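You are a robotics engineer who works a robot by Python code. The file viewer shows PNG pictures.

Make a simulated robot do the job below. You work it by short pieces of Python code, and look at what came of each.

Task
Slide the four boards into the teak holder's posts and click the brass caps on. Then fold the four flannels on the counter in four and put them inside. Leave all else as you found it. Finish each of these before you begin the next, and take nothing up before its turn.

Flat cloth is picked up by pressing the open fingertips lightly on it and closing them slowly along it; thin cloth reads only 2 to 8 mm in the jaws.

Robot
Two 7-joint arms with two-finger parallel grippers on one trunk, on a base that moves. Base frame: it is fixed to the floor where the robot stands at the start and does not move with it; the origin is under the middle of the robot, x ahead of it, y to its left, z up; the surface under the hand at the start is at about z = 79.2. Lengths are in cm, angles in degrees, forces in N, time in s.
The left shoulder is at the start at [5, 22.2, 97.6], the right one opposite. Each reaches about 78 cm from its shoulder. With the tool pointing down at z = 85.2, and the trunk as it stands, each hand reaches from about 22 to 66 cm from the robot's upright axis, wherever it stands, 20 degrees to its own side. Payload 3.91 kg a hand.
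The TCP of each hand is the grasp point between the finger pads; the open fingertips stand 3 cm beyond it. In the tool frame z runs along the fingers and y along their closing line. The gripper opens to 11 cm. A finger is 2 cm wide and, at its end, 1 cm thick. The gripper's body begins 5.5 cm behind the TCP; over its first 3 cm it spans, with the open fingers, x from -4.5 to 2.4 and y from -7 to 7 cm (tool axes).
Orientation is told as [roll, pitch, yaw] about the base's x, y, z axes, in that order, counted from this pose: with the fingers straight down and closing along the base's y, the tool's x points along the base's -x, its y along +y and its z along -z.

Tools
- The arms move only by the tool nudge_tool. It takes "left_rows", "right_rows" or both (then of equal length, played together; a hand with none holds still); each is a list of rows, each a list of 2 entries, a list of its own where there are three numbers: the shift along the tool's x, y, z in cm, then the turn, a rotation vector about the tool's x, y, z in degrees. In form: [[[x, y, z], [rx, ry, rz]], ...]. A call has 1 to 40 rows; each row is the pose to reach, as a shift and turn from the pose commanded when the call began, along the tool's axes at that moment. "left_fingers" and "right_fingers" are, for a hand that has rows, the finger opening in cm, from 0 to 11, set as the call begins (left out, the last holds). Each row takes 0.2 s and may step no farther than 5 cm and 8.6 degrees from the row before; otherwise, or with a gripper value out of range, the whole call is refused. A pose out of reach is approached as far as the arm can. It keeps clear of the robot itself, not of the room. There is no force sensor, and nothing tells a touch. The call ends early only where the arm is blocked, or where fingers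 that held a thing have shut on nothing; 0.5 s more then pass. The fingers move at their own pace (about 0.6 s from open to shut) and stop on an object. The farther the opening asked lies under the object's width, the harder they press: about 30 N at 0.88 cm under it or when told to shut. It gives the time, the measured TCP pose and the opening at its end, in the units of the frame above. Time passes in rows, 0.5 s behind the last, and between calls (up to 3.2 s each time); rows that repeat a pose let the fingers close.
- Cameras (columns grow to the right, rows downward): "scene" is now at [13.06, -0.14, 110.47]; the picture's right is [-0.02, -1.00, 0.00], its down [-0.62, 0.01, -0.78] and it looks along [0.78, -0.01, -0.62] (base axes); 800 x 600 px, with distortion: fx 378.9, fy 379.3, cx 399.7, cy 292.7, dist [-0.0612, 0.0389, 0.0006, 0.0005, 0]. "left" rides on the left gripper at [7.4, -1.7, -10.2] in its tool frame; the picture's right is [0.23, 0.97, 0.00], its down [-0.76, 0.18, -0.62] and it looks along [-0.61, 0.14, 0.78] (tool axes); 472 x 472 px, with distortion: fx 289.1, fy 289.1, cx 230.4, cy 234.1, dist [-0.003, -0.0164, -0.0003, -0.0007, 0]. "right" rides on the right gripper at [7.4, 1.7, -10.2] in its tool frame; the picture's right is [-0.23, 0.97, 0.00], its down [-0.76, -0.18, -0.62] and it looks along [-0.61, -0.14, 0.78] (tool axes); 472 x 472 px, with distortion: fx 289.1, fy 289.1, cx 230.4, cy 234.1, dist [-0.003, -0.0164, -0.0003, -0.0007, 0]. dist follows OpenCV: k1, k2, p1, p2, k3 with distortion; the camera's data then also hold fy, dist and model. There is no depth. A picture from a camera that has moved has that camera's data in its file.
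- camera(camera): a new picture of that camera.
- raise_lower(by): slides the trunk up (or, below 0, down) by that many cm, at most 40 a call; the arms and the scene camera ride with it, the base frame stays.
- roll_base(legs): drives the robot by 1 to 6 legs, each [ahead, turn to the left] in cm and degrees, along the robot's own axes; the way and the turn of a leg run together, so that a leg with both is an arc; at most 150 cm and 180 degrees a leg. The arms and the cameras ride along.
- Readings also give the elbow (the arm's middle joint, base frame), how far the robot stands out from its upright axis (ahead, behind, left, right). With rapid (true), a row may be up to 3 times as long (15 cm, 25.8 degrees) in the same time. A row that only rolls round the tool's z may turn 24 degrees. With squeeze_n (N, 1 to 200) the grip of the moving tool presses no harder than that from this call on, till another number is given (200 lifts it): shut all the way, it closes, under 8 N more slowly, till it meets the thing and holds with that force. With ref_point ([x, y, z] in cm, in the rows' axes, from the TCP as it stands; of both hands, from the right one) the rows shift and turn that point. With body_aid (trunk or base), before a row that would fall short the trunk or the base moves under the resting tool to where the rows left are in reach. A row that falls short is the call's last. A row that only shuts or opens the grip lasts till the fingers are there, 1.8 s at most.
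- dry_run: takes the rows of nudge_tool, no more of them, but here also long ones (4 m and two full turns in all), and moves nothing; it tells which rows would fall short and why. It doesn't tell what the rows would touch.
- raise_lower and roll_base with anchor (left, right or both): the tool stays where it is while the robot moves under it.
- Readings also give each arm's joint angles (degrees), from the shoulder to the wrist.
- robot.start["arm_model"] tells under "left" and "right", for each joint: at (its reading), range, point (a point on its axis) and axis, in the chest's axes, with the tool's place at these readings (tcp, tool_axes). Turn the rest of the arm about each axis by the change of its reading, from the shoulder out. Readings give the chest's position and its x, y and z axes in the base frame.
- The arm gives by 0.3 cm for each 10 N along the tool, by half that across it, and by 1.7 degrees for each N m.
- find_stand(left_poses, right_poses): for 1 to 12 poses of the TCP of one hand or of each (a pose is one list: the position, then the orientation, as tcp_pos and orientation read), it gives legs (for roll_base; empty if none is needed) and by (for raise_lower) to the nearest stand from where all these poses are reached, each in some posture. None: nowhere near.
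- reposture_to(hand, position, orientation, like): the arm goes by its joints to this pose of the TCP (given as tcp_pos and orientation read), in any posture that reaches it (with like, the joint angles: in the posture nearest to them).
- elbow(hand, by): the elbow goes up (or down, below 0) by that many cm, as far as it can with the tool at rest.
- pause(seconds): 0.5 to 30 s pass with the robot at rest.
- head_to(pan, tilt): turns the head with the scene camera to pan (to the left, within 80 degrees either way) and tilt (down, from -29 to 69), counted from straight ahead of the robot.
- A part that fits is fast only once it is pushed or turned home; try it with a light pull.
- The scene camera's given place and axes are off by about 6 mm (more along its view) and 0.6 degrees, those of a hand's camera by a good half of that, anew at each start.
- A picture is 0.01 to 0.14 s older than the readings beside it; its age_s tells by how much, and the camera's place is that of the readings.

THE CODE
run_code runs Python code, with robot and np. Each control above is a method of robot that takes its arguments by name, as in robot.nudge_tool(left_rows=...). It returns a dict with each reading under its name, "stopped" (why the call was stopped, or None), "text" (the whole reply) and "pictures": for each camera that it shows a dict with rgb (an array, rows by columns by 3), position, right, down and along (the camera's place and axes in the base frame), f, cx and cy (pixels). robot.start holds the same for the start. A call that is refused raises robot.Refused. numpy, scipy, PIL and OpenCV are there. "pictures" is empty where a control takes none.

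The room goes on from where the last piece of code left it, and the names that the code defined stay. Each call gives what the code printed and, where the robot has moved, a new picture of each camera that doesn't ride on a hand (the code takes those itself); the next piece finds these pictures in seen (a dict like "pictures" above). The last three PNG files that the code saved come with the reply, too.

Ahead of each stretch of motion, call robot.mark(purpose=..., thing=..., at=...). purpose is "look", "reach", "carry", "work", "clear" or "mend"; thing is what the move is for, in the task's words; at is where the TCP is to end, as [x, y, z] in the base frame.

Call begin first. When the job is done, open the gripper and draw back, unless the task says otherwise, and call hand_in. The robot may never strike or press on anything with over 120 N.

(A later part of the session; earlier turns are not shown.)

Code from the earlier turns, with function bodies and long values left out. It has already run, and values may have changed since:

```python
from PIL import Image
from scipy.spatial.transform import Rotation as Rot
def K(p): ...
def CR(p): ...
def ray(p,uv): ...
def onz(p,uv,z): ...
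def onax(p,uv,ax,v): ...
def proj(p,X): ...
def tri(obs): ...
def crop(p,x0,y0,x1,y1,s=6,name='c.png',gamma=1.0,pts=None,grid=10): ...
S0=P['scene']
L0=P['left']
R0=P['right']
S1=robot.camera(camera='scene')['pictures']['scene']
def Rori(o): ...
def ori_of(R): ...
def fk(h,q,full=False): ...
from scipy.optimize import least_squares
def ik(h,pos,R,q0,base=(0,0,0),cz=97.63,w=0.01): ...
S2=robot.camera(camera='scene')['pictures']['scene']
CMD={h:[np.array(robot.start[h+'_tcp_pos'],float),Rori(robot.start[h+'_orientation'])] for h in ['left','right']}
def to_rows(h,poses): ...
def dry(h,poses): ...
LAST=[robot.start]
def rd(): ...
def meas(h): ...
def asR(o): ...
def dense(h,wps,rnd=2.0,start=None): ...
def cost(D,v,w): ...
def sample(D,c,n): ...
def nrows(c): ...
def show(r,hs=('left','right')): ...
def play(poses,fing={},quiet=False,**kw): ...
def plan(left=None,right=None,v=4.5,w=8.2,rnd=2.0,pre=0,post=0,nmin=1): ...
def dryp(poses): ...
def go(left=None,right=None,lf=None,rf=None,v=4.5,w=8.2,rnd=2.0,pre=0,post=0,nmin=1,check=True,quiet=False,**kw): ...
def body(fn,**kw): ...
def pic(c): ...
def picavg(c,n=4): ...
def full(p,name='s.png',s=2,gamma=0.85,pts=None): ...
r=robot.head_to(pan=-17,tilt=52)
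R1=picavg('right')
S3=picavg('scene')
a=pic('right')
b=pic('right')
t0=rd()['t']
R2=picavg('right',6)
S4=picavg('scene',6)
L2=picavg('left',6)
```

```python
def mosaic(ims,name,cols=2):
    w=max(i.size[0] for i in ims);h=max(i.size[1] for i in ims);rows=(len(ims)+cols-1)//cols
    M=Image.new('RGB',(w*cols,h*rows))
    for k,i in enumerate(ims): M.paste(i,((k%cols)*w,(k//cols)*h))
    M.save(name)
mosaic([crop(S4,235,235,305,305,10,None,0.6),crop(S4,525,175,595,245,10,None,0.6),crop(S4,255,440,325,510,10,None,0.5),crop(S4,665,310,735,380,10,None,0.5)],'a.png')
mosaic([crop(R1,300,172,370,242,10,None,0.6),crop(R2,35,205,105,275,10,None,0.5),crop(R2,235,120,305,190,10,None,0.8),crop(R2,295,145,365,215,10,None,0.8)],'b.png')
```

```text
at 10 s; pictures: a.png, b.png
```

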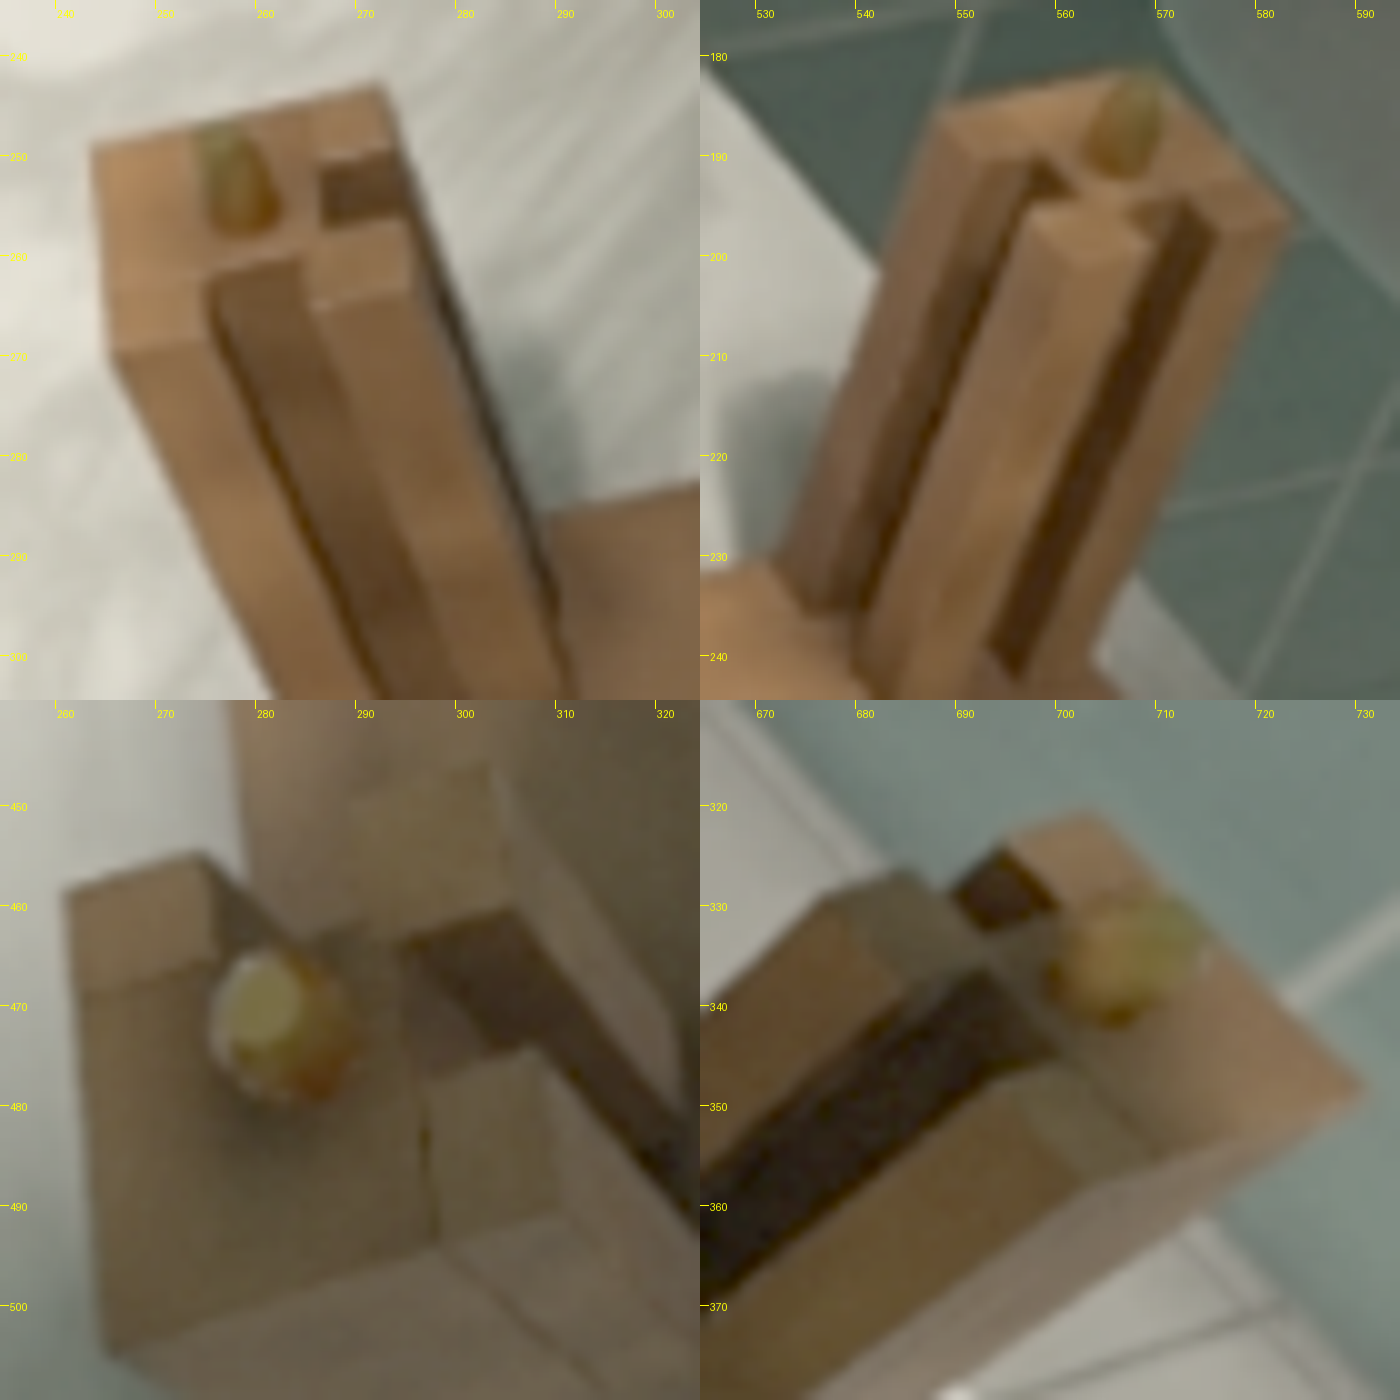

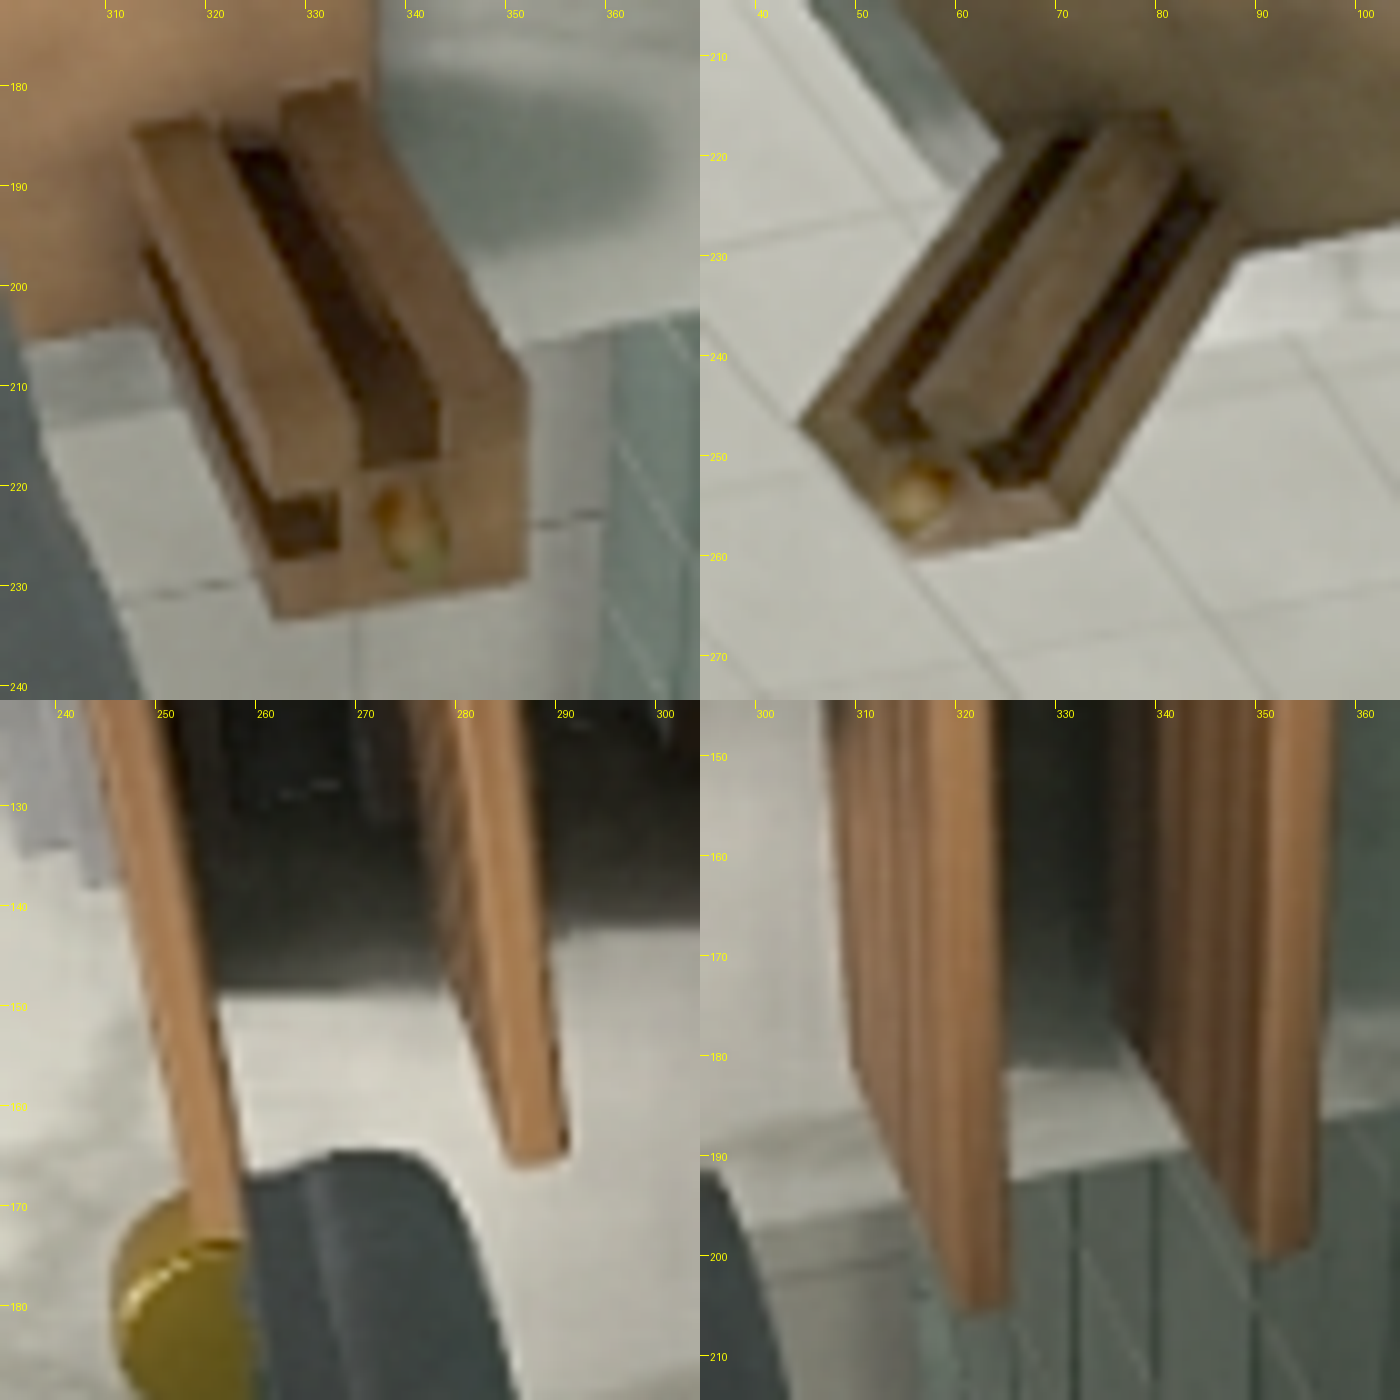

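```python
from scipy.ndimage import map_coordinates
IM=dict(S0=S0,S2=S2,S3=S3,S4=S4,R0=R0,R1=R1,R2=R2,L0=L0,L2=L2)
M=dict(cx=48.9,cy=-13.7,yaw=0.3,LX=20.5,LY=34.5,w=2.9,sw=0.9,sd=0.8,zt=87.0,zp=80.0,mg=0.4,
       b0x=70.1,b0y=-15.5,b0a=0.5,b1x=73.9,b1y=-15.5,b1a=0.5,b2x=77.8,b2y=-15.5,b2a=0.5,b3x=81.6,b3y=-15.5,b3a=0.5,Ls=18.9,Ll=32.6,bt=0.6,bz=86.2,bz0=79.5)
for c in ['scene','right','left']:
    for k in range(6): M[f'{c}{k}']=0.
def corr(p,M_=None,name=None):
    M_=M_ or M
    c=p['cam']; d=np.array([M_[f'{c}{k}'] for k in range(6)])
    if name is not None and f'{name}_0' in M_: d=d+np.array([M_[f'{name}_{k}'] for k in range(6)])
    R=CR(p); q=dict(p); q['position']=np.array(p['position'])+R.T@d[:3]
    R2_=Rot.from_rotvec(d[3:],degrees=True).as_matrix().T@R
    q['right'],q['down'],q['along']=R2_; return q
def Rz(a): return Rot.from_euler('z',a,degrees=True).as_matrix()
SG=dict(FL=(1,1),FR=(1,-1),NL=(-1,1),NR=(-1,-1))
def hp(M_,x,y,z): return Rz(M_['yaw'])@np.array([x,y,0])+np.array([M_['cx'],M_['cy'],z])
def pp(M_,n,a,b,z=None):
    sx,sy=SG[n]; return hp(M_,sx*M_['LX']/2+a,sy*M_['LY']/2+b,M_['zt'] if z is None else z)
def bp(M_,i,a,b,z):
    L=M_['Ls'] if i<2 else M_['Ll']
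    return Rz(M_[f'b{i}a'])@np.array([a*M_['bt']/2,b*L/2,0])+np.array([M_[f'b{i}x'],M_[f'b{i}y'],M_['bz'] if z else M_['bz0']])
PT=[('S4','FL',1,1,243.5,249.1),('S4','FL',1,-1,272.8,242.9),('S4','FL',-1,1,245.5,269.7),('S4','FL',-1,-1,276.3,263.3),
('S4','FR',1,1,548.2,186),('S4','FR',-1,-1,584.3,196.1),('S4','FR',-1,1,562.3,201),
('S4','NL',1,1,260.7,458.5),('S4','NL',-1,1,265,505.2),('S4','NL',1,-1,303.7,445.7),('S4','NL',-1,-1,310.7,490.3),
('S4','NR',1,1,676.7,329.2),('S4','NR',1,-1,703.7,320.3),('S4','NR',-1,-1,731.2,348.2),('S4','NR',-1,1,704.2,358),
('R1','FR',1,1,352.5,209.3),('R1','FR',1,-1,352.5,229.5),('R1','FR',-1,-1,327,233.7),
('R2','NR',-1,1,44.2,247),('R2','NR',1,-1,72.3,257.2),('R2','NR',-1,-1,55.7,260.7),
('R0','FR',-1,-1,151.4,188),('R0','FR',1,-1,160.5,208.5),('R0','FR',1,1,184.1,203.9),
('S0','FL',1,1,357.3,213),('S0','FL',1,-1,378.3,212.7),('S0','FL',-1,1,355.8,222.5),('S0','NL',1,1,342.3,311.7),('S0','NL',-1,1,339.2,333.7),('S0','NL',-1,-1,372.5,333.2),
('S0','FR',1,1,602.5,210.7),('S0','FR',-1,-1,633.3,219.8),('S0','NR',1,1,695.7,305.7),('S0','NR',-1,-1,747.8,326.2),('S0','NR',-1,1,715.7,327)]
BT=[('R2',0,0,-1,256.2,173.5),('R2',1,0,-1,288.3,165.6),('R2',2,0,-1,322.5,205.7),('R2',3,0,-1,352.8,200.2),
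('S0',0,0,1,431.5,189),('S0',1,0,1,430,179.7),('S0',1,0,-1,541.5,178.7),('S0',2,0,1,389,171.3),('S0',2,0,-1,572.7,170.5),('S0',3,0,1,389,163.5),('S0',3,0,-1,564.5,162.8),
('S4',3,0,1,270.5,139.5),('S4',3,0,-1,487.5,106),('S4',2,0,1,273,154.5),('S4',2,0,-1,499.5,118.5),('S4',1,0,1,331,163),('S4',1,0,-1,467,139),('S4',0,0,1,335.5,179),('S4',0,0,-1,480,154.5),('R1',0,0,-1,444.5,154.5)]
def prior(M_):
    r=[]
    for c,s,a in [('scene',.5,.45),('right',.25,.25),('left',.25,.25)]:
        r+=[M_[f'{c}{k}']/s for k in range(3)]+[M_[f'{c}{k}']/a for k in range(3,6)]
    for n in IM:
        if f'{n}_0' in M_:
            s,a=(.025,.03) if IM[n]['cam']=='scene' else (.05,.08)
            r+=[M_[f'{n}_{k}']/s for k in range(3)]+[M_[f'{n}_{k}']/a for k in range(3,6)]
    return r
def solve(keys,fun,**kw):
    def f(x):
        M_=dict(M);M_.update(zip(keys,x)); return fun(M_)
    s=least_squares(f,[M[k] for k in keys],diff_step=None,**kw); M.update(zip(keys,[float(v) for v in s.x]))
    try: sd=np.sqrt(np.diag(np.linalg.inv(s.jac.T@s.jac)))
    except Exception: sd=np.zeros(len(keys))
    return s,dict(zip(keys,sd))
def ptres(M_):
    C={n:corr(IM[n],M_,n) for n in IM}; r=[]
    for im,n,a,b,u,v in PT: r+=list((proj(C[im],pp(M_,n,a*M_['w']/2,b*M_['w']/2))[0]-(u,v))/.4)
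    for im,i,a,b,u,v in BT: r+=list((proj(C[im],bp(M_,i,a,b,1))[0]-(u,v))/.6)
    r+=[(M_[f'b{i}a']-0.3)/.5 for i in range(4)]
    return np.array(r+prior(M_))
keys=[k for k in M if k not in('sw','sd','zp','mg','bt','bz0')]
s,sd=solve(keys,ptres)
print(np.sqrt(np.mean(s.fun**2)),np.abs(s.fun).max())
print({k:(round(M[k],2),round(float(sd[k]),2)) for k in keys})
c=corr(S4)
for n,uv in dict(a=(274.8,454.5),b=(306.3,460.2),c=(308.2,474),d=(294.2,463.7)).items(): print(n,onz(c,uv,M['zt'])-pp(M,'NL',0,0))
c=corr(R1)
for n,uv in dict(a=(343.5,217.3),b=(335.5,218.5),c=(333.3,220.5),d=(333.4,226.2)).items(): print(n,onz(c,uv,M['zt'])-pp(M,'FR',0,0))
```

```text
0.6313223573540914 2.3758264605493196
{'cx': (49.18, 0.05), 'cy': (-13.48, 0.04), 'yaw': (-0.05, 0.12), 'LX': (21.01, 0.05), 'LY': (35.0, 0.07), 'w': (2.97, 0.01), 'zt': (86.3, 0.12), 'b0x': (70.64, 0.08), 'b0y': (-15.49, 0.06), 'b0a': (-0.32, 0.32), 'b1x': (74.54, 0.08), 'b1y': (-15.5, 0.07), 'b1a': (0.52, 0.34), 'b2x': (78.65, 0.1), 'b2y': (-15.53, 0.08), 'b2a': (-0.28, 0.26), 'b3x': (82.66, 0.1), 'b3y': (-15.55, 0.08), 'b3a': (-0.16, 0.27), 'Ls': (19.25, 0.07), 'Ll': (33.15, 0.09), 'bz': (85.69, 0.14), 'scene0': (-0.64, 0.09), 'scene1': (0.39, 0.07), 'scene2': (-0.24, 0.16), 'scene3': (0.19, 0.06), 'scene4': (0.17, 0.09), 'scene5': (0.36, 0.09), 'right0': (0.04, 0.11), 'right1': (0.03, 0.15), 'right2': (-0.08, 0.12), 'right3': (-0.01, 0.19), 'right4': (-0.19, 0.15), 'right5': (0.14, 0.09), 'left0': (0.0, 0.25), 'left1': (0.0, 0.25), 'left2': (0.0, 0.25), 'left3': (0.0, 0.25), 'left4': (0.0, 0.25), 'left5': (0.0, 0.25)}
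a [1.48 0.53 0.  ]
b [ 0.47 -1.5   0.  ]
c [-0.44 -1.48  0.  ]
d [ 0.49 -0.67  0.  ]
a [0.45 0.62 0.  ]
b [-0.47  0.66  0.  ]
c [-0.73  0.42  0.  ]
d [-0.73 -0.45  0.  ]
at 10 s; pictures: none, as the robot has not moved
```

```python
R0b=R0
mosaic([crop(R0,100,180,170,250,10,None,0.6),crop(R0,320,135,390,205,10,None,0.6),crop(R1,165,165,235,235,10,None,0.6),crop(R1,235,150,305,220,10,None,0.6)],'a.png')
mosaic([crop(L0,80,130,150,200,10,None,0.6),crop(L0,305,180,375,250,10,None,0.6),crop(S0,535,60,605,130,10,None,0.6),crop(S0,650,60,720,130,10,None,0.6)],'b.png')
def tool_pts(p,h,pts):
    r=p['rd'] if 'rd' in p else robot.start
    P_=np.array(r[h+'_tcp_pos']);R=Rori(r[h+'_orientation']); return np.array([P_+R@np.array(x,float) for x in pts])
for nm,p,h,g in [('R0',R0,'right',11),('R1',R1,'right',2.98),('L0',L0,'left',11),('S0',S0,'right',11)]:
    print(nm,proj(corr(p),tool_pts(p,h,[[1,g/2,3],[-1,g/2,3],[1,-g/2,3],[-1,-g/2,3]])).round(1).tolist())
```

```text
R0 [[338.2, 149.0], [338.4, 185.4], [124.7, 195.3], [140.5, 224.9]]
R1 [[255.3, 167.2], [262.0, 200.9], [197.5, 179.7], [208.4, 211.5]]
L0 [[335.8, 194.6], [320.0, 224.3], [120.8, 148.6], [120.9, 185.2]]
S0 [[567.5, 104.3], [559.9, 99.7], [682.6, 104.2], [669.9, 99.7]]
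at 10 s; pictures: a.png, b.png
```

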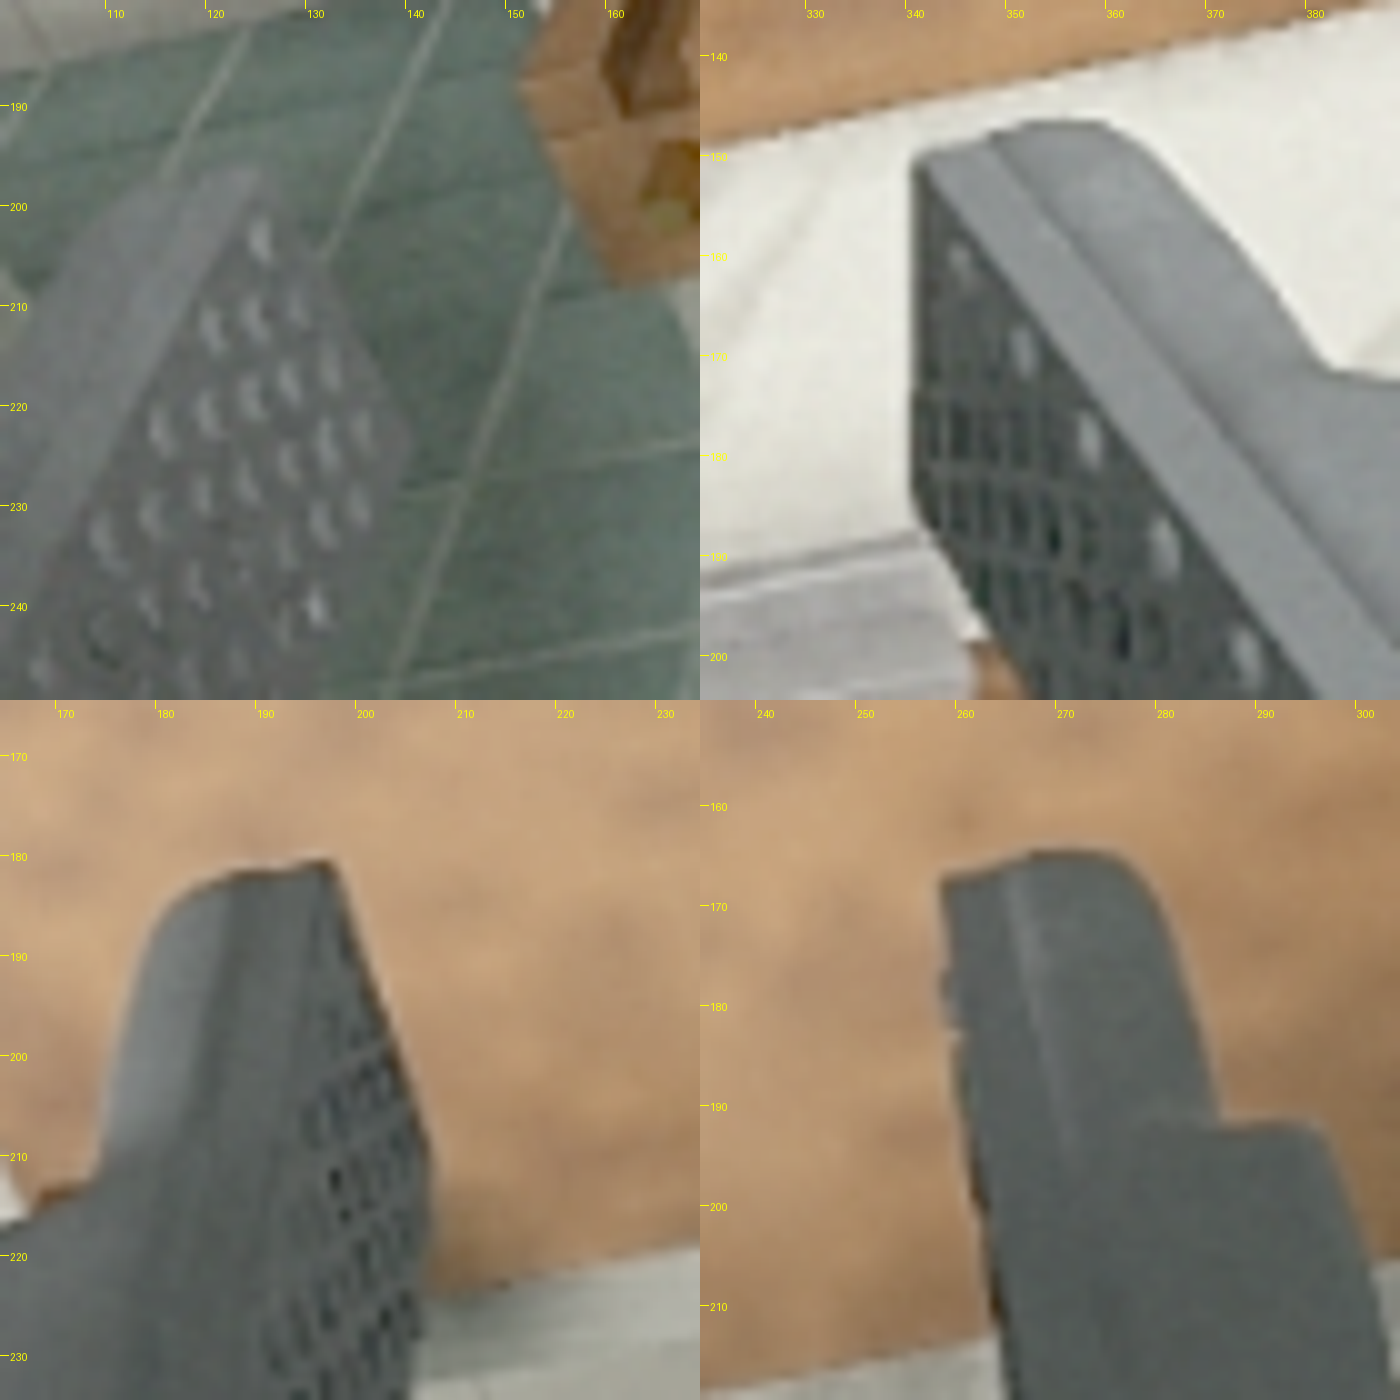

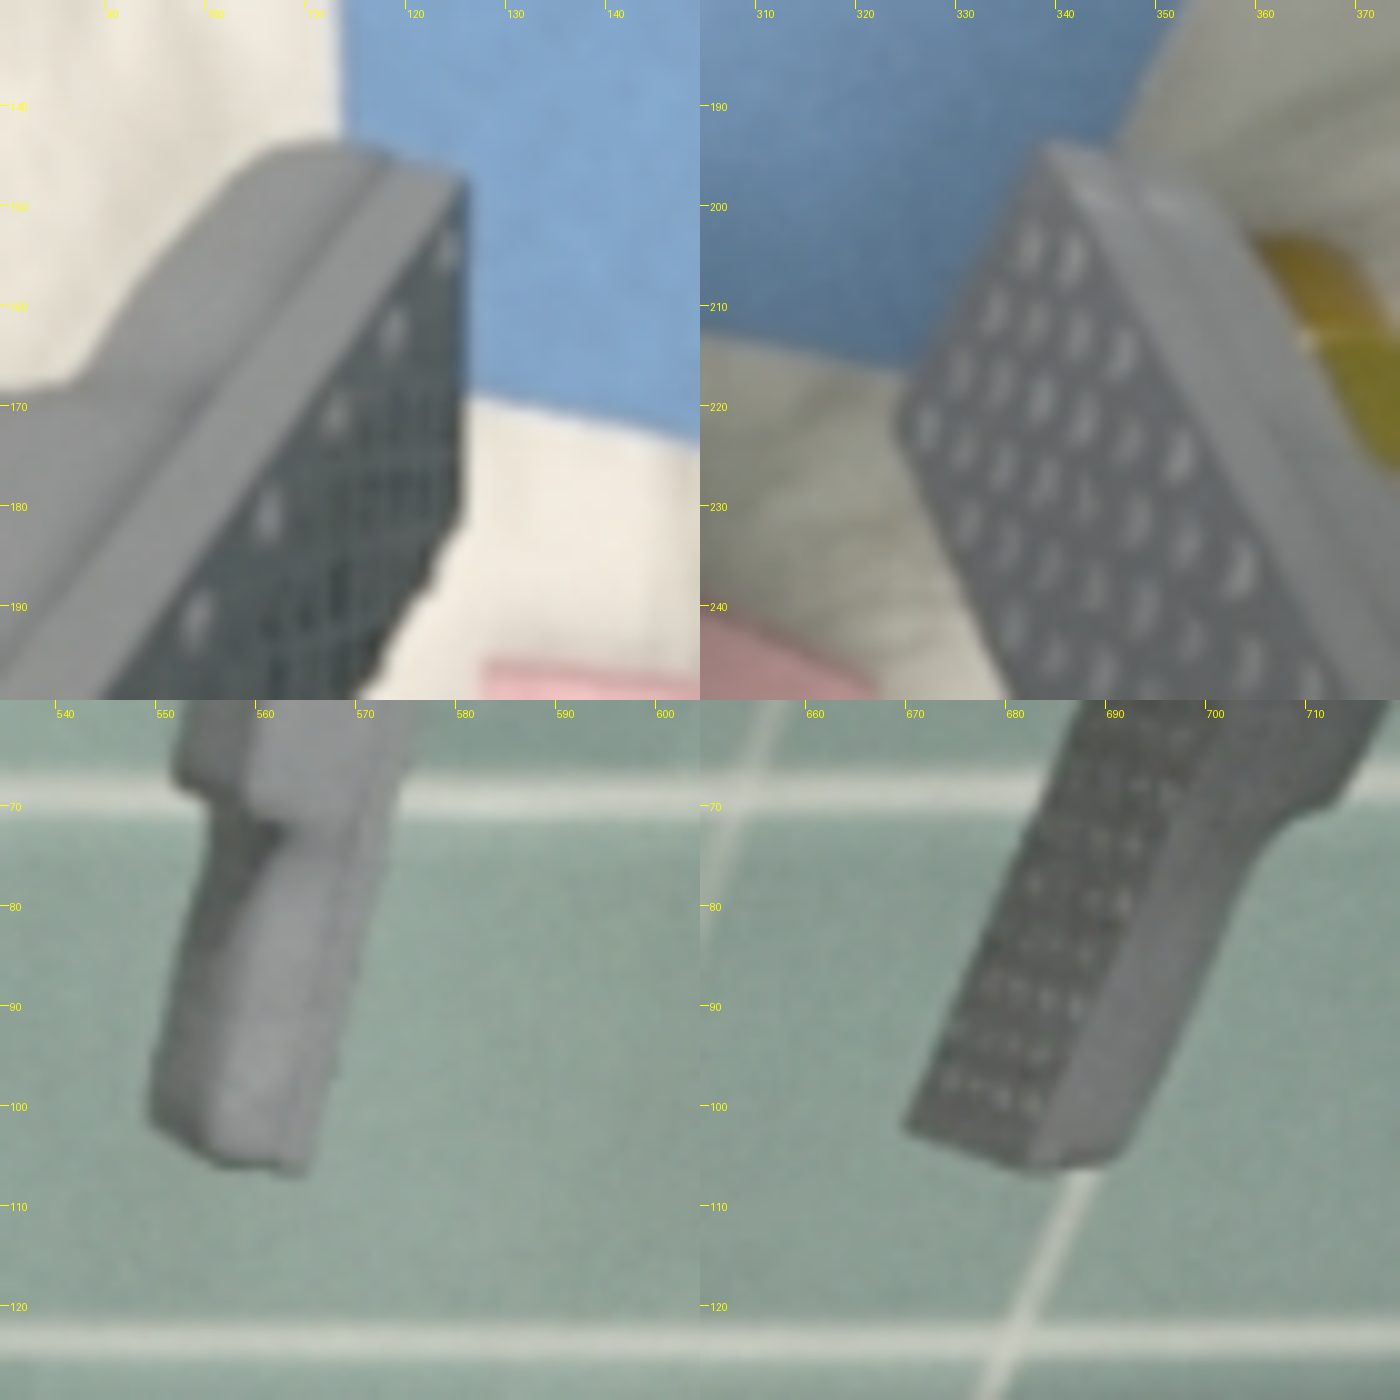

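```python
FT=[('R0','right',11,1,1,340.5,150.2),('R0','right',11,-1,1,340.4,183.7),('R0','right',11,1,-1,124.8,195.5),('R0','right',11,-1,-1,140.6,223.5),
('R1','right',2.98,1,1,258.2,167.2),('R1','right',2.98,1,-1,197.7,180.2),('R1','right',2.98,-1,-1,207.8,209.7),
('L0','left',11,1,1,339,193.2),('L0','left',11,-1,1,323.5,221.7),('L0','left',11,1,-1,126.5,147.3),('L0','left',11,-1,-1,126.1,181.7),
('S0','right',11,1,1,565.2,107.2),('S0','right',11,1,-1,682.7,107),('S0','right',11,-1,-1,669.3,102.3)]
M.update(fw=0.95,fz=3.0,fg=0.05,sw=0.92,sd=0.8,zp=M['zt']-7,bz0=M['bz']-6.7,zc=M['zt']-7.9,mg=0.4)
def finres(M_):
    r=[]
    for im,h,g,a,b,u,v in FT:
        p=IM[im]; r+=list((proj(corr(p,M_),tool_pts(p,h,[[a*M_['fw'],b*(g/2+M_['fg']),M_['fz']]]))[0]-(u,v))/(.5 if p['cam']!='scene' else 1.))
    return r+[(M_['fw']-.95)/.1,(M_['fz']-3)/.06,(M_['fg'])/.1]
INRACK=[0,1,2,3]
def post_poly(M_,n):
    sx,sy=SG[n]; h=M_['w']/2;s=M_['sw']/2;d=h-M_['sd']
    # u,v point outward
    P_=[(h,h),(h,-h),(s,-h),(s,-d),(-s,-d),(-s,-h),(-h,-h),(-h,-s),(-d,-s),(-d,s),(-h,s),(-h,h)]
    return [(sx*a,sy*b) for a,b in P_]
def edges(M_,boards):
    E=[]
    for n in SG:
        Q=post_poly(M_,n); sx,sy=SG[n]; Rh=Rz(M_['yaw'])
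        xy=np.array([[sx*M_['LX']/2+a,sy*M_['LY']/2+b,0] for a,b in Q])@Rh.T+[M_['cx'],M_['cy'],0]
        T=xy+[0,0,M_['zt']];B=xy+[0,0,M_['zp']]
        for k in range(12): E.append((T[k],T[(k+1)%12])); E.append((T[k],B[k]))
    X=M_['LX']/2+M_['w']/2+M_['mg'];Y=M_['LY']/2+M_['w']/2+M_['mg']
    C4=[(X,Y),(X,-Y),(-X,-Y),(-X,Y)]
    for k in range(4): E.append((hp(M_,*C4[k],M_['zp']),hp(M_,*C4[(k+1)%4],M_['zp'])))
    for i in boards:
        c=[(1,1),(1,-1),(-1,-1),(-1,1)]
        T=[bp(M_,i,*x,1) for x in c];B=[bp(M_,i,*x,0) for x in c]
        for k in range(4): E.append((T[k],T[(k+1)%4]));E.append((T[k],B[k]))
    return np.array(E)
def boxes(M_,boards):
    Bx=[];Rh=Rz(M_['yaw']);h=M_['w']/2;s=M_['sw']/2;d=h-M_['sd'];zc=(M_['zt']+M_['zp'])/2;hz=(M_['zt']-M_['zp'])/2
    for n,(sx,sy) in SG.items():
        for a0,a1,b0,b1 in [(-d,h,-d,h),(s,h,-h,-d+.2),(-h,-d+.2,s,h),(-h,-s,-h,-s)]:
            Bx.append((pp(M_,n,sx*(a0+a1)/2,sy*(b0+b1)/2,zc),np.array([(a1-a0)/2,(b1-b0)/2,hz]),Rh))
    for i in boards:
        Bx.append((np.array([M_[f'b{i}x'],M_[f'b{i}y'],(M_['bz']+M_['bz0'])/2]),np.array([M_['bt']/2,(M_['Ls'] if i<2 else M_['Ll'])/2,(M_['bz']-M_['bz0'])/2]),Rz(M_[f'b{i}a'])))
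    return Bx
def hand_boxes(p):
    r=p['rd'] if 'rd' in p else robot.start; Bx=[]
    for h in ['left','right']:
        P_=np.array(r[h+'_tcp_pos']);R=Rori(r[h+'_orientation']);g=r[h+'_finger_gap']
        for s in (1,-1):
            Bx.append((P_+R@[0,s*(g/2+.5),-1.2],np.array([1.2,.75,4.45]),R))
            Bx.append((P_+R@[0,s*(g/2+.8),-2.8],np.array([1.25,1.05,3.1]),R))
        Bx.append((P_+R@[-1.05,0,-8.5],np.array([3.65,7.4,3.2]),R))
        if p['cam']!=h: Bx.append((P_+R@[2.5,0,-16],np.array([8,5,7.5]),R))
    return Bx
def occluded(o,X,Bx,eps=0.02):
    occ=np.zeros(len(X),bool)
    for c,hs,R in Bx:
        oo=(o-c)@R; d=(X-o)@R; d[np.abs(d)<1e-9]=1e-9
        t1=(-(hs-eps)-oo)/d;t2=((hs-eps)-oo)/d
        tn=np.minimum(t1,t2).max(1);tf=np.maximum(t1,t2).min(1)
        occ|=(tn<tf)&(tn<1)&(tf>0)
    return occ
def find_edges(p,c,E,Bx,rad=2.0,step=2.5,thr=5,sep=3.0):
    o=np.array(c['position']); H,W=p['rgb'].shape[:2]; idx=[];ts=[]
    for k,(A,B) in enumerate(E):
        if min((A-o)@c['along'],(B-o)@c['along'])<2: continue
        L=np.linalg.norm(np.diff(proj(c,[A,B]),axis=0))
        if L<5 or L>3000: continue
        n=int(min(max(1,(L-4)//step),14)); m=2.2/L
        for t in (np.linspace(m,1-m,n+2)[1:-1] if n<3 else np.linspace(m,1-m,n)): idx.append(k);ts.append(t)
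    if not idx: return None
    idx=np.array(idx);ts=np.array(ts);X=E[idx,0]+(E[idx,1]-E[idx,0])*ts[:,None]
    uv=proj(c,X);tg=proj(c,X+(E[idx,1]-E[idx,0])*1e-3)-uv;tg/=np.linalg.norm(tg,axis=1)[:,None];nr=np.c_[-tg[:,1],tg[:,0]]
    ok=~occluded(o,X,Bx)&(uv[:,0]>5)&(uv[:,0]<W-6)&(uv[:,1]>5)&(uv[:,1]<H-6)
    img=(p['rgb']/255.)**.8*255; s=np.arange(-rad-1,rad+1.01,.25);out=[]
    vis=np.where(ok)[0]
    for j in vis:
        oth=vis[idx[vis]!=idx[j]]; d=uv[oth]-uv[j]
        if np.any((np.abs(d@nr[j])<sep)&(np.abs(d@tg[j])<6)&(np.abs(tg[oth]@tg[j])>.9)): continue
        pr=0
        for a in(-1,0,1):
            q=uv[j]+a*tg[j]+s[:,None]*nr[j]
            pr=pr+np.stack([map_coordinates(img[...,ch],[q[:,1],q[:,0]],order=1) for ch in range(3)],1)/3
        g=np.linalg.norm(pr[6:]-pr[:-6],axis=1)/1.5; ss=s[3:-3]; k=np.argmax(g)
        if g[k]<thr or k<=1 or k>=len(g)-2: continue
        w=np.clip(g-.6*g[k],0,None)*(np.abs(ss-ss[k])<=1.25)
        out.append((idx[j],ts[j],*(uv[j]+(w@ss/w.sum())*nr[j]),*nr[j],g[k]))
    return np.array(out) if out else None
IMB={n:[0,1,2,3] for n in IM}; IMX={}
def collect(rad=2.0):
    OB={}
    for n,p in IM.items():
        OB[n]=find_edges(p,corr(p,M,n),edges(M,IMB[n]),boxes(M,IMB[n])+hand_boxes(p)+IMX.get(n,[]),rad)
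    return OB
def eres(c,E,O,sig=.5):
    i=O[:,0].astype(int);X=E[i,0]+(E[i,1]-E[i,0])*O[:,1:2]
    r=((proj(c,X)-O[:,2:4])*O[:,4:6]).sum(1)/sig*np.minimum(1,O[:,6]/15)**.5
    return np.sign(r)*np.sqrt(np.log1p(r**2))
def allres(M_):
    r=[];Ec={}
    for n,O in OB.items():
        if O is None: continue
        k=tuple(IMB[n])
        if k not in Ec: Ec[k]=edges(M_,IMB[n])
        r+=list(eres(corr(IM[n],M_,n),Ec[k],O)*.7)
    return np.array(r+finres(M_)+prior(M_))
s,sd=solve(keys+['fw','fz','fg'],lambda m:np.r_[ptres(m),finres(m)])
print({k:round(M[k],2) for k in keys+['fw','fz','fg']},np.array(finres(M)))
M['zp']=M['zt']-7;M['bz0']=M['bz']-6.7
for n in IM:
    for k in range(6): M[f'{n}_{k}']=0.
for it,rad in enumerate([3,2,1.5]):
    OB=collect(rad); keys2=[k for k in M if k not in('bz0','zc')]
    s,sd=solve(keys2,allres,max_nfev=8)
    print({n:(0 if O is None else len(O)) for n,O in OB.items()},np.sqrt(np.mean(s.fun**2)))
print({k:(round(M[k],2),round(float(sd[k]),2)) for k in keys2 if '_' not in k})
print({n:[round(M[f'{n}_{k}'],2) for k in range(6)] for n in IM})
```

```text
{'cx': 49.15, 'cy': -13.51, 'yaw': 0.06, 'LX': 21.03, 'LY': 35.03, 'w': 2.97, 'zt': 86.44, 'b0x': 70.61, 'b0y': -15.47, 'b0a': -0.24, 'b1x': 74.52, 'b1y': -15.48, 'b1a': 0.57, 'b2x': 78.63, 'b2y': -15.5, 'b2a': -0.19, 'b3x': 82.65, 'b3y': -15.51, 'b3a': -0.08, 'Ls': 19.26, 'Ll': 33.18, 'bz': 85.85, 'scene0': -0.58, 'scene1': 0.34, 'scene2': -0.4, 'scene3': 0.21, 'scene4': 0.11, 'scene5': 0.28, 'right0': -0.05, 'right1': 0.01, 'right2': -0.19, 'right3': -0.19, 'right4': -0.06, 'right5': 0.1, 'left0': -0.21, 'left1': 0.15, 'left2': -0.31, 'left3': 0.0, 'left4': -0.03, 'left5': -0.12, 'fw': 0.95, 'fz': 3.04, 'fg': 0.09} [-0.4  -1.6  -0.31  0.11  1.33  0.22 -0.37  0.   -0.02  0.01 -0.35  0.04
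  0.    1.17 -0.32  0.55  0.69 -0.71 -0.15  0.15 -0.23  0.01  0.38 -0.85
 -0.84 -0.66  0.62 -0.27  0.04  0.7   0.9 ]
{'S0': 279, 'S2': 114, 'S3': 285, 'S4': 402, 'R0': 173, 'R1': 100, 'R2': 168, 'L0': 44, 'L2': 25} 0.4023587202776924
{'S0': 303, 'S2': 130, 'S3': 301, 'S4': 441, 'R0': 186, 'R1': 109, 'R2': 196, 'L0': 35, 'L2': 24} 0.330147951296114
{'S0': 305, 'S2': 132, 'S3': 312, 'S4': 458, 'R0': 194, 'R1': 111, 'R2': 191, 'L0': 37, 'L2': 27} 0.3152393415945563
{'cx': (49.09, 0.04), 'cy': (-13.53, 0.04), 'yaw': (0.08, 0.06), 'LX': (20.99, 0.02), 'LY': (34.95, 0.04), 'w': (2.97, 0.01), 'sw': (0.93, 0.01), 'sd': (0.78, 0.02), 'zt': (86.55, 0.06), 'zp': (79.07, 0.07), 'mg': (0.39, 0.01), 'b0x': (70.6, 0.05), 'b0y': (-22.0, 0.06), 'b0a': (0.08, 0.38), 'b1x': (74.64, 0.05), 'b1y': (-22.05, 0.07), 'b1a': (0.81, 0.63), 'b2x': (78.62, 0.06), 'b2y': (-15.46, 0.05), 'b2a': (0.1, 0.14), 'b3x': (82.58, 0.07), 'b3y': (-15.46, 0.06), 'b3a': (0.27, 0.14), 'Ls': (6.23, 0.08), 'Ll': (33.27, 0.05), 'bt': (0.73, 0.02), 'bz': (85.83, 0.07), 'scene0': (-0.45, 0.06), 'scene1': (0.21, 0.05), 'scene2': (-0.46, 0.05), 'scene3': (0.09, 0.04), 'scene4': (0.03, 0.04), 'scene5': (0.24, 0.05), 'right0': (-0.04, 0.03), 'right1': (0.03, 0.04), 'right2': (-0.22, 0.06), 'right3': (-0.19, 0.1), 'right4': (-0.1, 0.08), 'right5': (-0.02, 0.07), 'left0': (-0.22, 0.04), 'left1': (0.11, 0.06), 'left2': (-0.35, 0.06), 'left3': (-0.25, 0.18), 'left4': (-0.01, 0.13), 'left5': (-0.22, 0.09), 'fw': (0.95, 0.01), 'fz': (3.0, 0.05), 'fg': (0.09, 0.02)}
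{'S0': [-0.0, 0.0, 0.0, -0.0, -0.0, 0.01], 'S2': [0.01, -0.02, 0.01, 0.01, 0.01, -0.01], 'S3': [0.0, 0.0, -0.01, -0.0, 0.01, 0.0], 'S4': [-0.0, 0.03, -0.0, -0.01, -0.01, 0.01], 'R0': [-0.01, -0.02, -0.02, 0.03, 0.01, 0.0], 'R1': [0.0, 0.02, 0.01, -0.03, -0.01, -0.0], 'R2': [0.01, -0.01, -0.03, -0.0, -0.01, 0.01], 'L0': [-0.01, 0.02, -0.01, -0.01, -0.03, -0.01], 'L2': [0.01, 0.02, 0.02, -0.04, 0.03, -0.03]}
at 10 s; pictures: none, as the robot has not moved
```

```python
M.update(Ls=19.27,b0y=-15.47,b1y=-15.47,b0a=0.,b1a=0.,bz0=78.7)
def btres(M_):
    r=[]
    for im,i,a,b,u,v in BT: r+=list((proj(corr(IM[im],M_,im),bp(M_,i,a,b,1))[0]-(u,v))/.7)
    return r
for it,rad in enumerate([2,1.5]):
    OB=collect(rad)
    s,sd=solve(keys2,lambda m:np.r_[allres(m),btres(m)],max_nfev=8)
print({k:(round(M[k],2),round(float(sd[k]),2)) for k in keys2 if '_' not in k})
def overlay(p,c,E,Bx,box,s=5,name=None,gamma=.6):
    pts=[];o=np.array(c['position'])
    for A,B in E:
        if min((A-o)@c['along'],(B-o)@c['along'])<2: continue
        n=int(np.clip(np.linalg.norm(np.diff(proj(c,[A,B]),axis=0))/2.5,2,200))
        X=A+(B-A)*np.linspace(0,1,n)[:,None]; X=X[~occluded(o,X,Bx)]
        if len(X): pts+=list(proj(c,X))
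    from PIL import ImageDraw
    im=crop(p,*box,s,None,gamma,grid=20); d=ImageDraw.Draw(im)
    for u,v in pts:
        X=(u-box[0]+.5)*s;Y=(v-box[1]+.5)*s; d.rectangle([X-1,Y-1,X,Y],fill=(0,255,255))
    if name: im.save(name)
    return im
overlay(S4,corr(S4,M,'S4'),edges(M,[0,1,2,3]),boxes(M,[0,1,2,3]),(230,90,600,320),4,'a.png')
overlay(R2,corr(R2,M,'R2'),edges(M,[0,1,2,3]),boxes(M,[0,1,2,3])+hand_boxes(R2),(20,0,400,280),4,'b.png')
print(tri([(corr(S0),(526.5,235.5)),(corr(R0),(249.8,205.5))]),tri([(corr(S0),(540.5,227.5)),(corr(R0),(235.5,220.3))]),tri([(corr(S0),(563,207)),(corr(R0),(206.5,262.5))]),tri([(corr(S0),(528.5,220)),(corr(R0),(252.5,221.5))]))
print(tri([(corr(S0),(748,408)),(corr(S2),(691,119)),(corr(S4),(717.5,410)),(corr(S3),(614.5,240))]))
```

```text
{'cx': (49.09, 0.04), 'cy': (-13.54, 0.04), 'yaw': (0.06, 0.06), 'LX': (20.99, 0.02), 'LY': (34.94, 0.04), 'w': (2.97, 0.01), 'sw': (0.93, 0.01), 'sd': (0.78, 0.02), 'zt': (86.54, 0.06), 'zp': (79.07, 0.07), 'mg': (0.39, 0.01), 'b0x': (70.63, 0.05), 'b0y': (-15.52, 0.05), 'b0a': (-0.11, 0.16), 'b1x': (74.62, 0.05), 'b1y': (-15.54, 0.06), 'b1a': (0.22, 0.18), 'b2x': (78.65, 0.06), 'b2y': (-15.49, 0.05), 'b2a': (-0.04, 0.13), 'b3x': (82.62, 0.06), 'b3y': (-15.5, 0.06), 'b3a': (0.13, 0.14), 'Ls': (19.24, 0.06), 'Ll': (33.24, 0.05), 'bt': (0.72, 0.02), 'bz': (85.8, 0.07), 'scene0': (-0.46, 0.06), 'scene1': (0.21, 0.05), 'scene2': (-0.45, 0.05), 'scene3': (0.09, 0.04), 'scene4': (0.05, 0.04), 'scene5': (0.25, 0.05), 'right0': (-0.04, 0.03), 'right1': (0.03, 0.04), 'right2': (-0.22, 0.06), 'right3': (-0.2, 0.1), 'right4': (-0.1, 0.08), 'right5': (-0.02, 0.07), 'left0': (-0.22, 0.04), 'left1': (0.1, 0.06), 'left2': (-0.35, 0.06), 'left3': (-0.26, 0.17), 'left4': (0.01, 0.12), 'left5': (-0.23, 0.09), 'fw': (0.95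, 0.01), 'fz': (3.0, 0.05), 'fg': (0.09, 0.02)}
(array([ 68.71, -22.42,  78.13]), [array([0.4, 0.2]), array([0.5, 0.2])]) (array([ 70.47, -25.19,  78.74]), [array([-0.1, -0. ]), array([-0.1, -0. ])]) (array([ 78.45, -32.2 ,  78.72]), [array([0.3, 0.1]), array([0.3, 0.1])]) (array([ 69.99, -22.51,  80.49]), [array([-0.4, -0.2]), array([-0.4, -0.2])])
(array([ 34.25, -35.42,  77.85]), [array([-0.3, -0.2]), array([ 0.3, -0.1]), array([-0.5,  0.1]), array([0.3, 0. ])])
at 10 s; pictures: a.png, b.png
```

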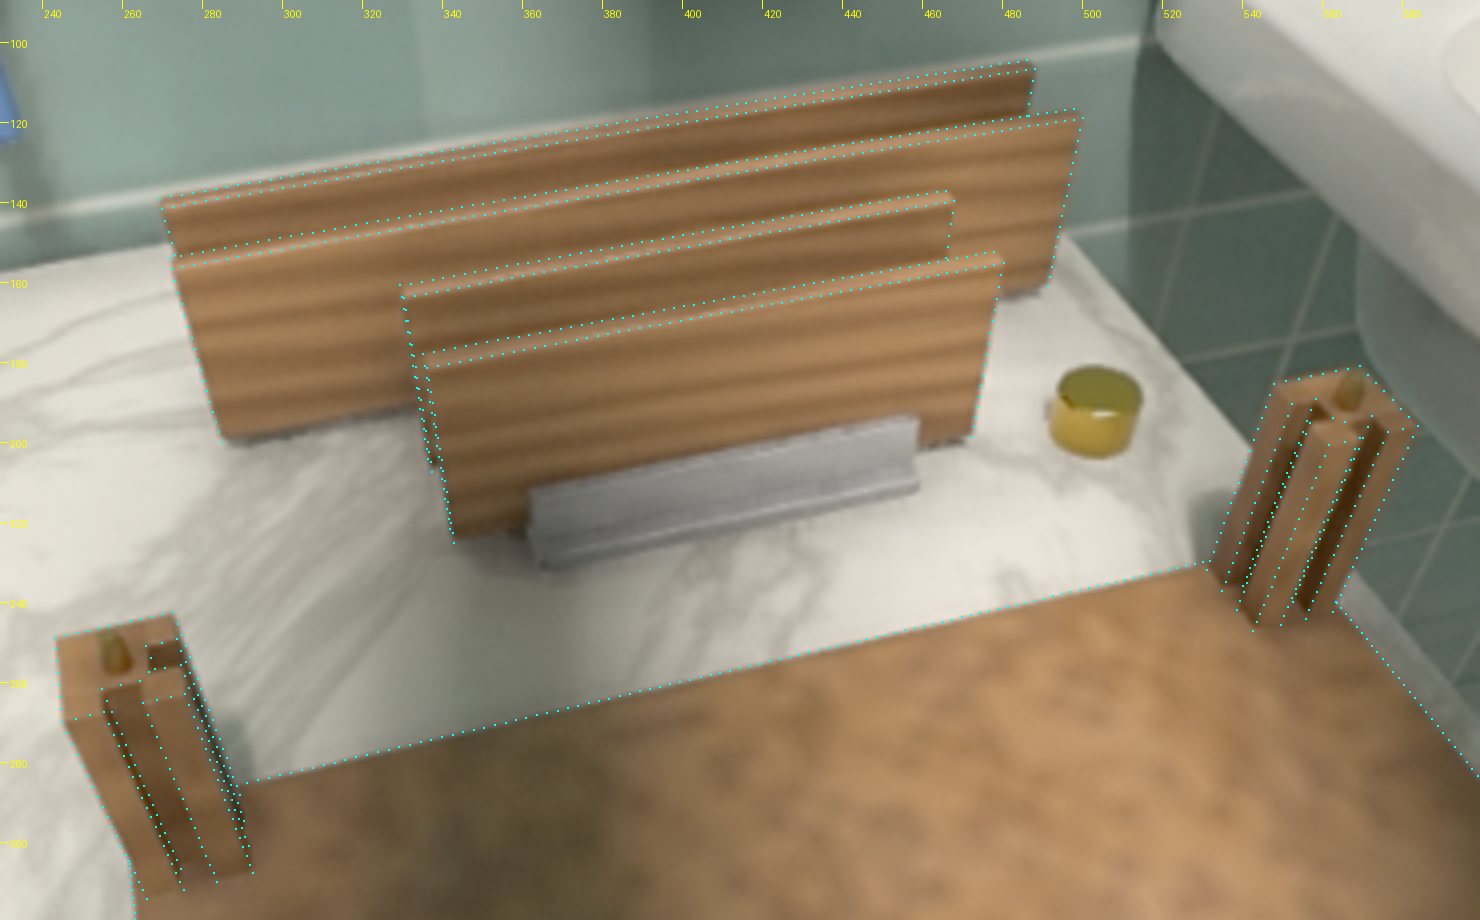

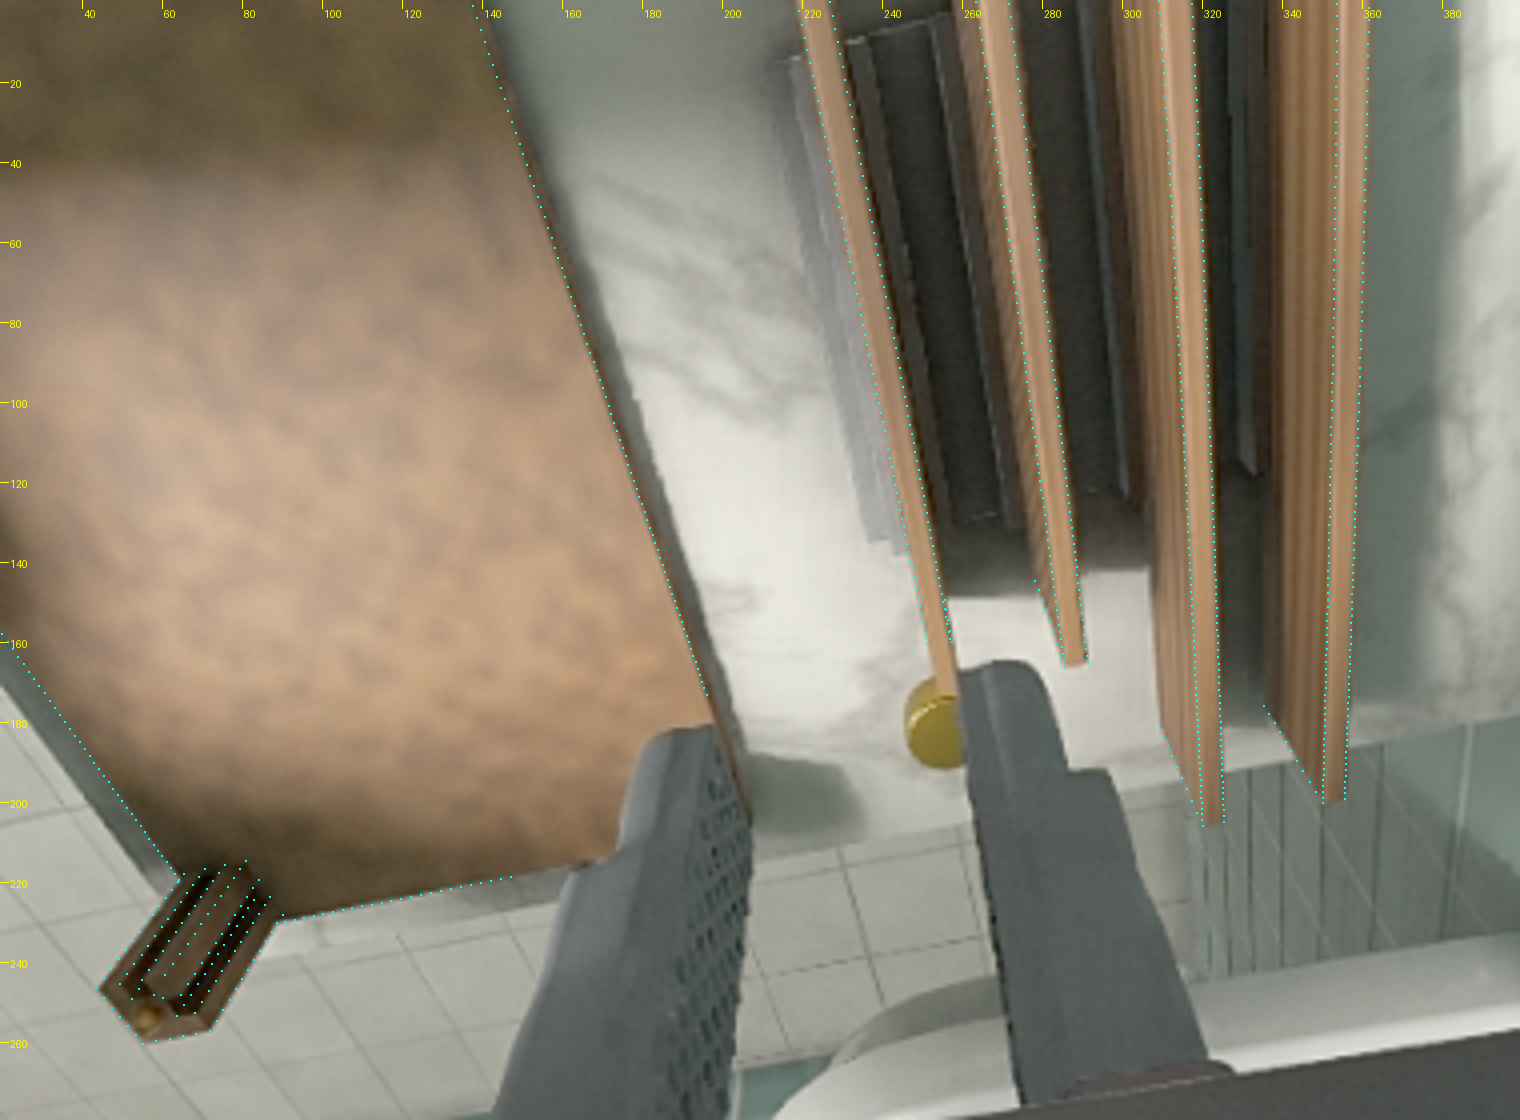

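```python
for pos,yaw in [([49.1,-31,93],0),([49.1,-31,93],-180),([49.1,-31,85.7],-180),([49.1,3.95,93],0),([49.1,3.95,93],-180),([49.1,3.95,85.7],0),([49.1,3.95,85.7],-180)]:
    print(pos,yaw,ik('right',pos,Rori([0,0,yaw]),np.array(rd()['right_joint angles']),(19.52,0,0),102.62))
robot.mark(purpose='reach',thing='first short board',at=[70.62,-15.52,85.3])
go(right=[([70.62,-15.52,92],-90),([70.62,-15.52,85.3],-90)],rf=2.6,v=4)
R3=picavg('right',4); S5=picavg('scene',4)
full(R3,'r.png')
```

```text
[49.1, -31, 93] 0 (array([ 144.16,   80.76, -125.39,  131.46,  -72.05,   98.53, -130.54]), np.float64(0.00042106109079081776))
[49.1, -31, 93] -180 (array([ 151.94,   79.62, -133.92,  131.43,  -71.39,   96.82,   48.89]), np.float64(0.000525008541969652))
[49.1, -31, 85.7] -180 (array([ 138.99,   82.98, -136.16,  134.84,  -84.41,   88.11,   49.48]), np.float64(0.0005607084370757875))
[49.1, 3.95, 93] 0 (array([ 126.76,    6.69, -103.94,  109.41,  -56.84,   71.58,  -87.4 ]), np.float64(0.0001470046070046224))
[49.1, 3.95, 93] -180 (array([ 168.  ,  -19.17, -137.79,  109.38,    7.47,   49.05,   40.41]), np.float64(0.0003885023480530761))
[49.1, 3.95, 85.7] 0 (array([ 120.16,    3.4 , -111.01,  112.27,  -66.41,   63.18,  -82.52]), np.float64(0.00017689804876558723))
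[49.1, 3.95, 85.7] -180 (array([ 155.37,  -21.  , -136.91,  112.24,   -4.56,   36.01,   50.64]), np.float64(0.0005473673220646014))
right pos [ 70.67 -15.55  85.35] ori [0.0, 0.0, -90.0] gap 2.58 err [ 0.05 -0.03  0.05] [0. 0. 0.] q [114.1, 26.2, -124.8, 82.7, -64.2, 71.2, -44.5] elb [50.1, -33.9, 112.8]
t 12.3 stopped None chest [19.57, -0.0, 102.64]
at 12 s; pictures: scene, r.png
```

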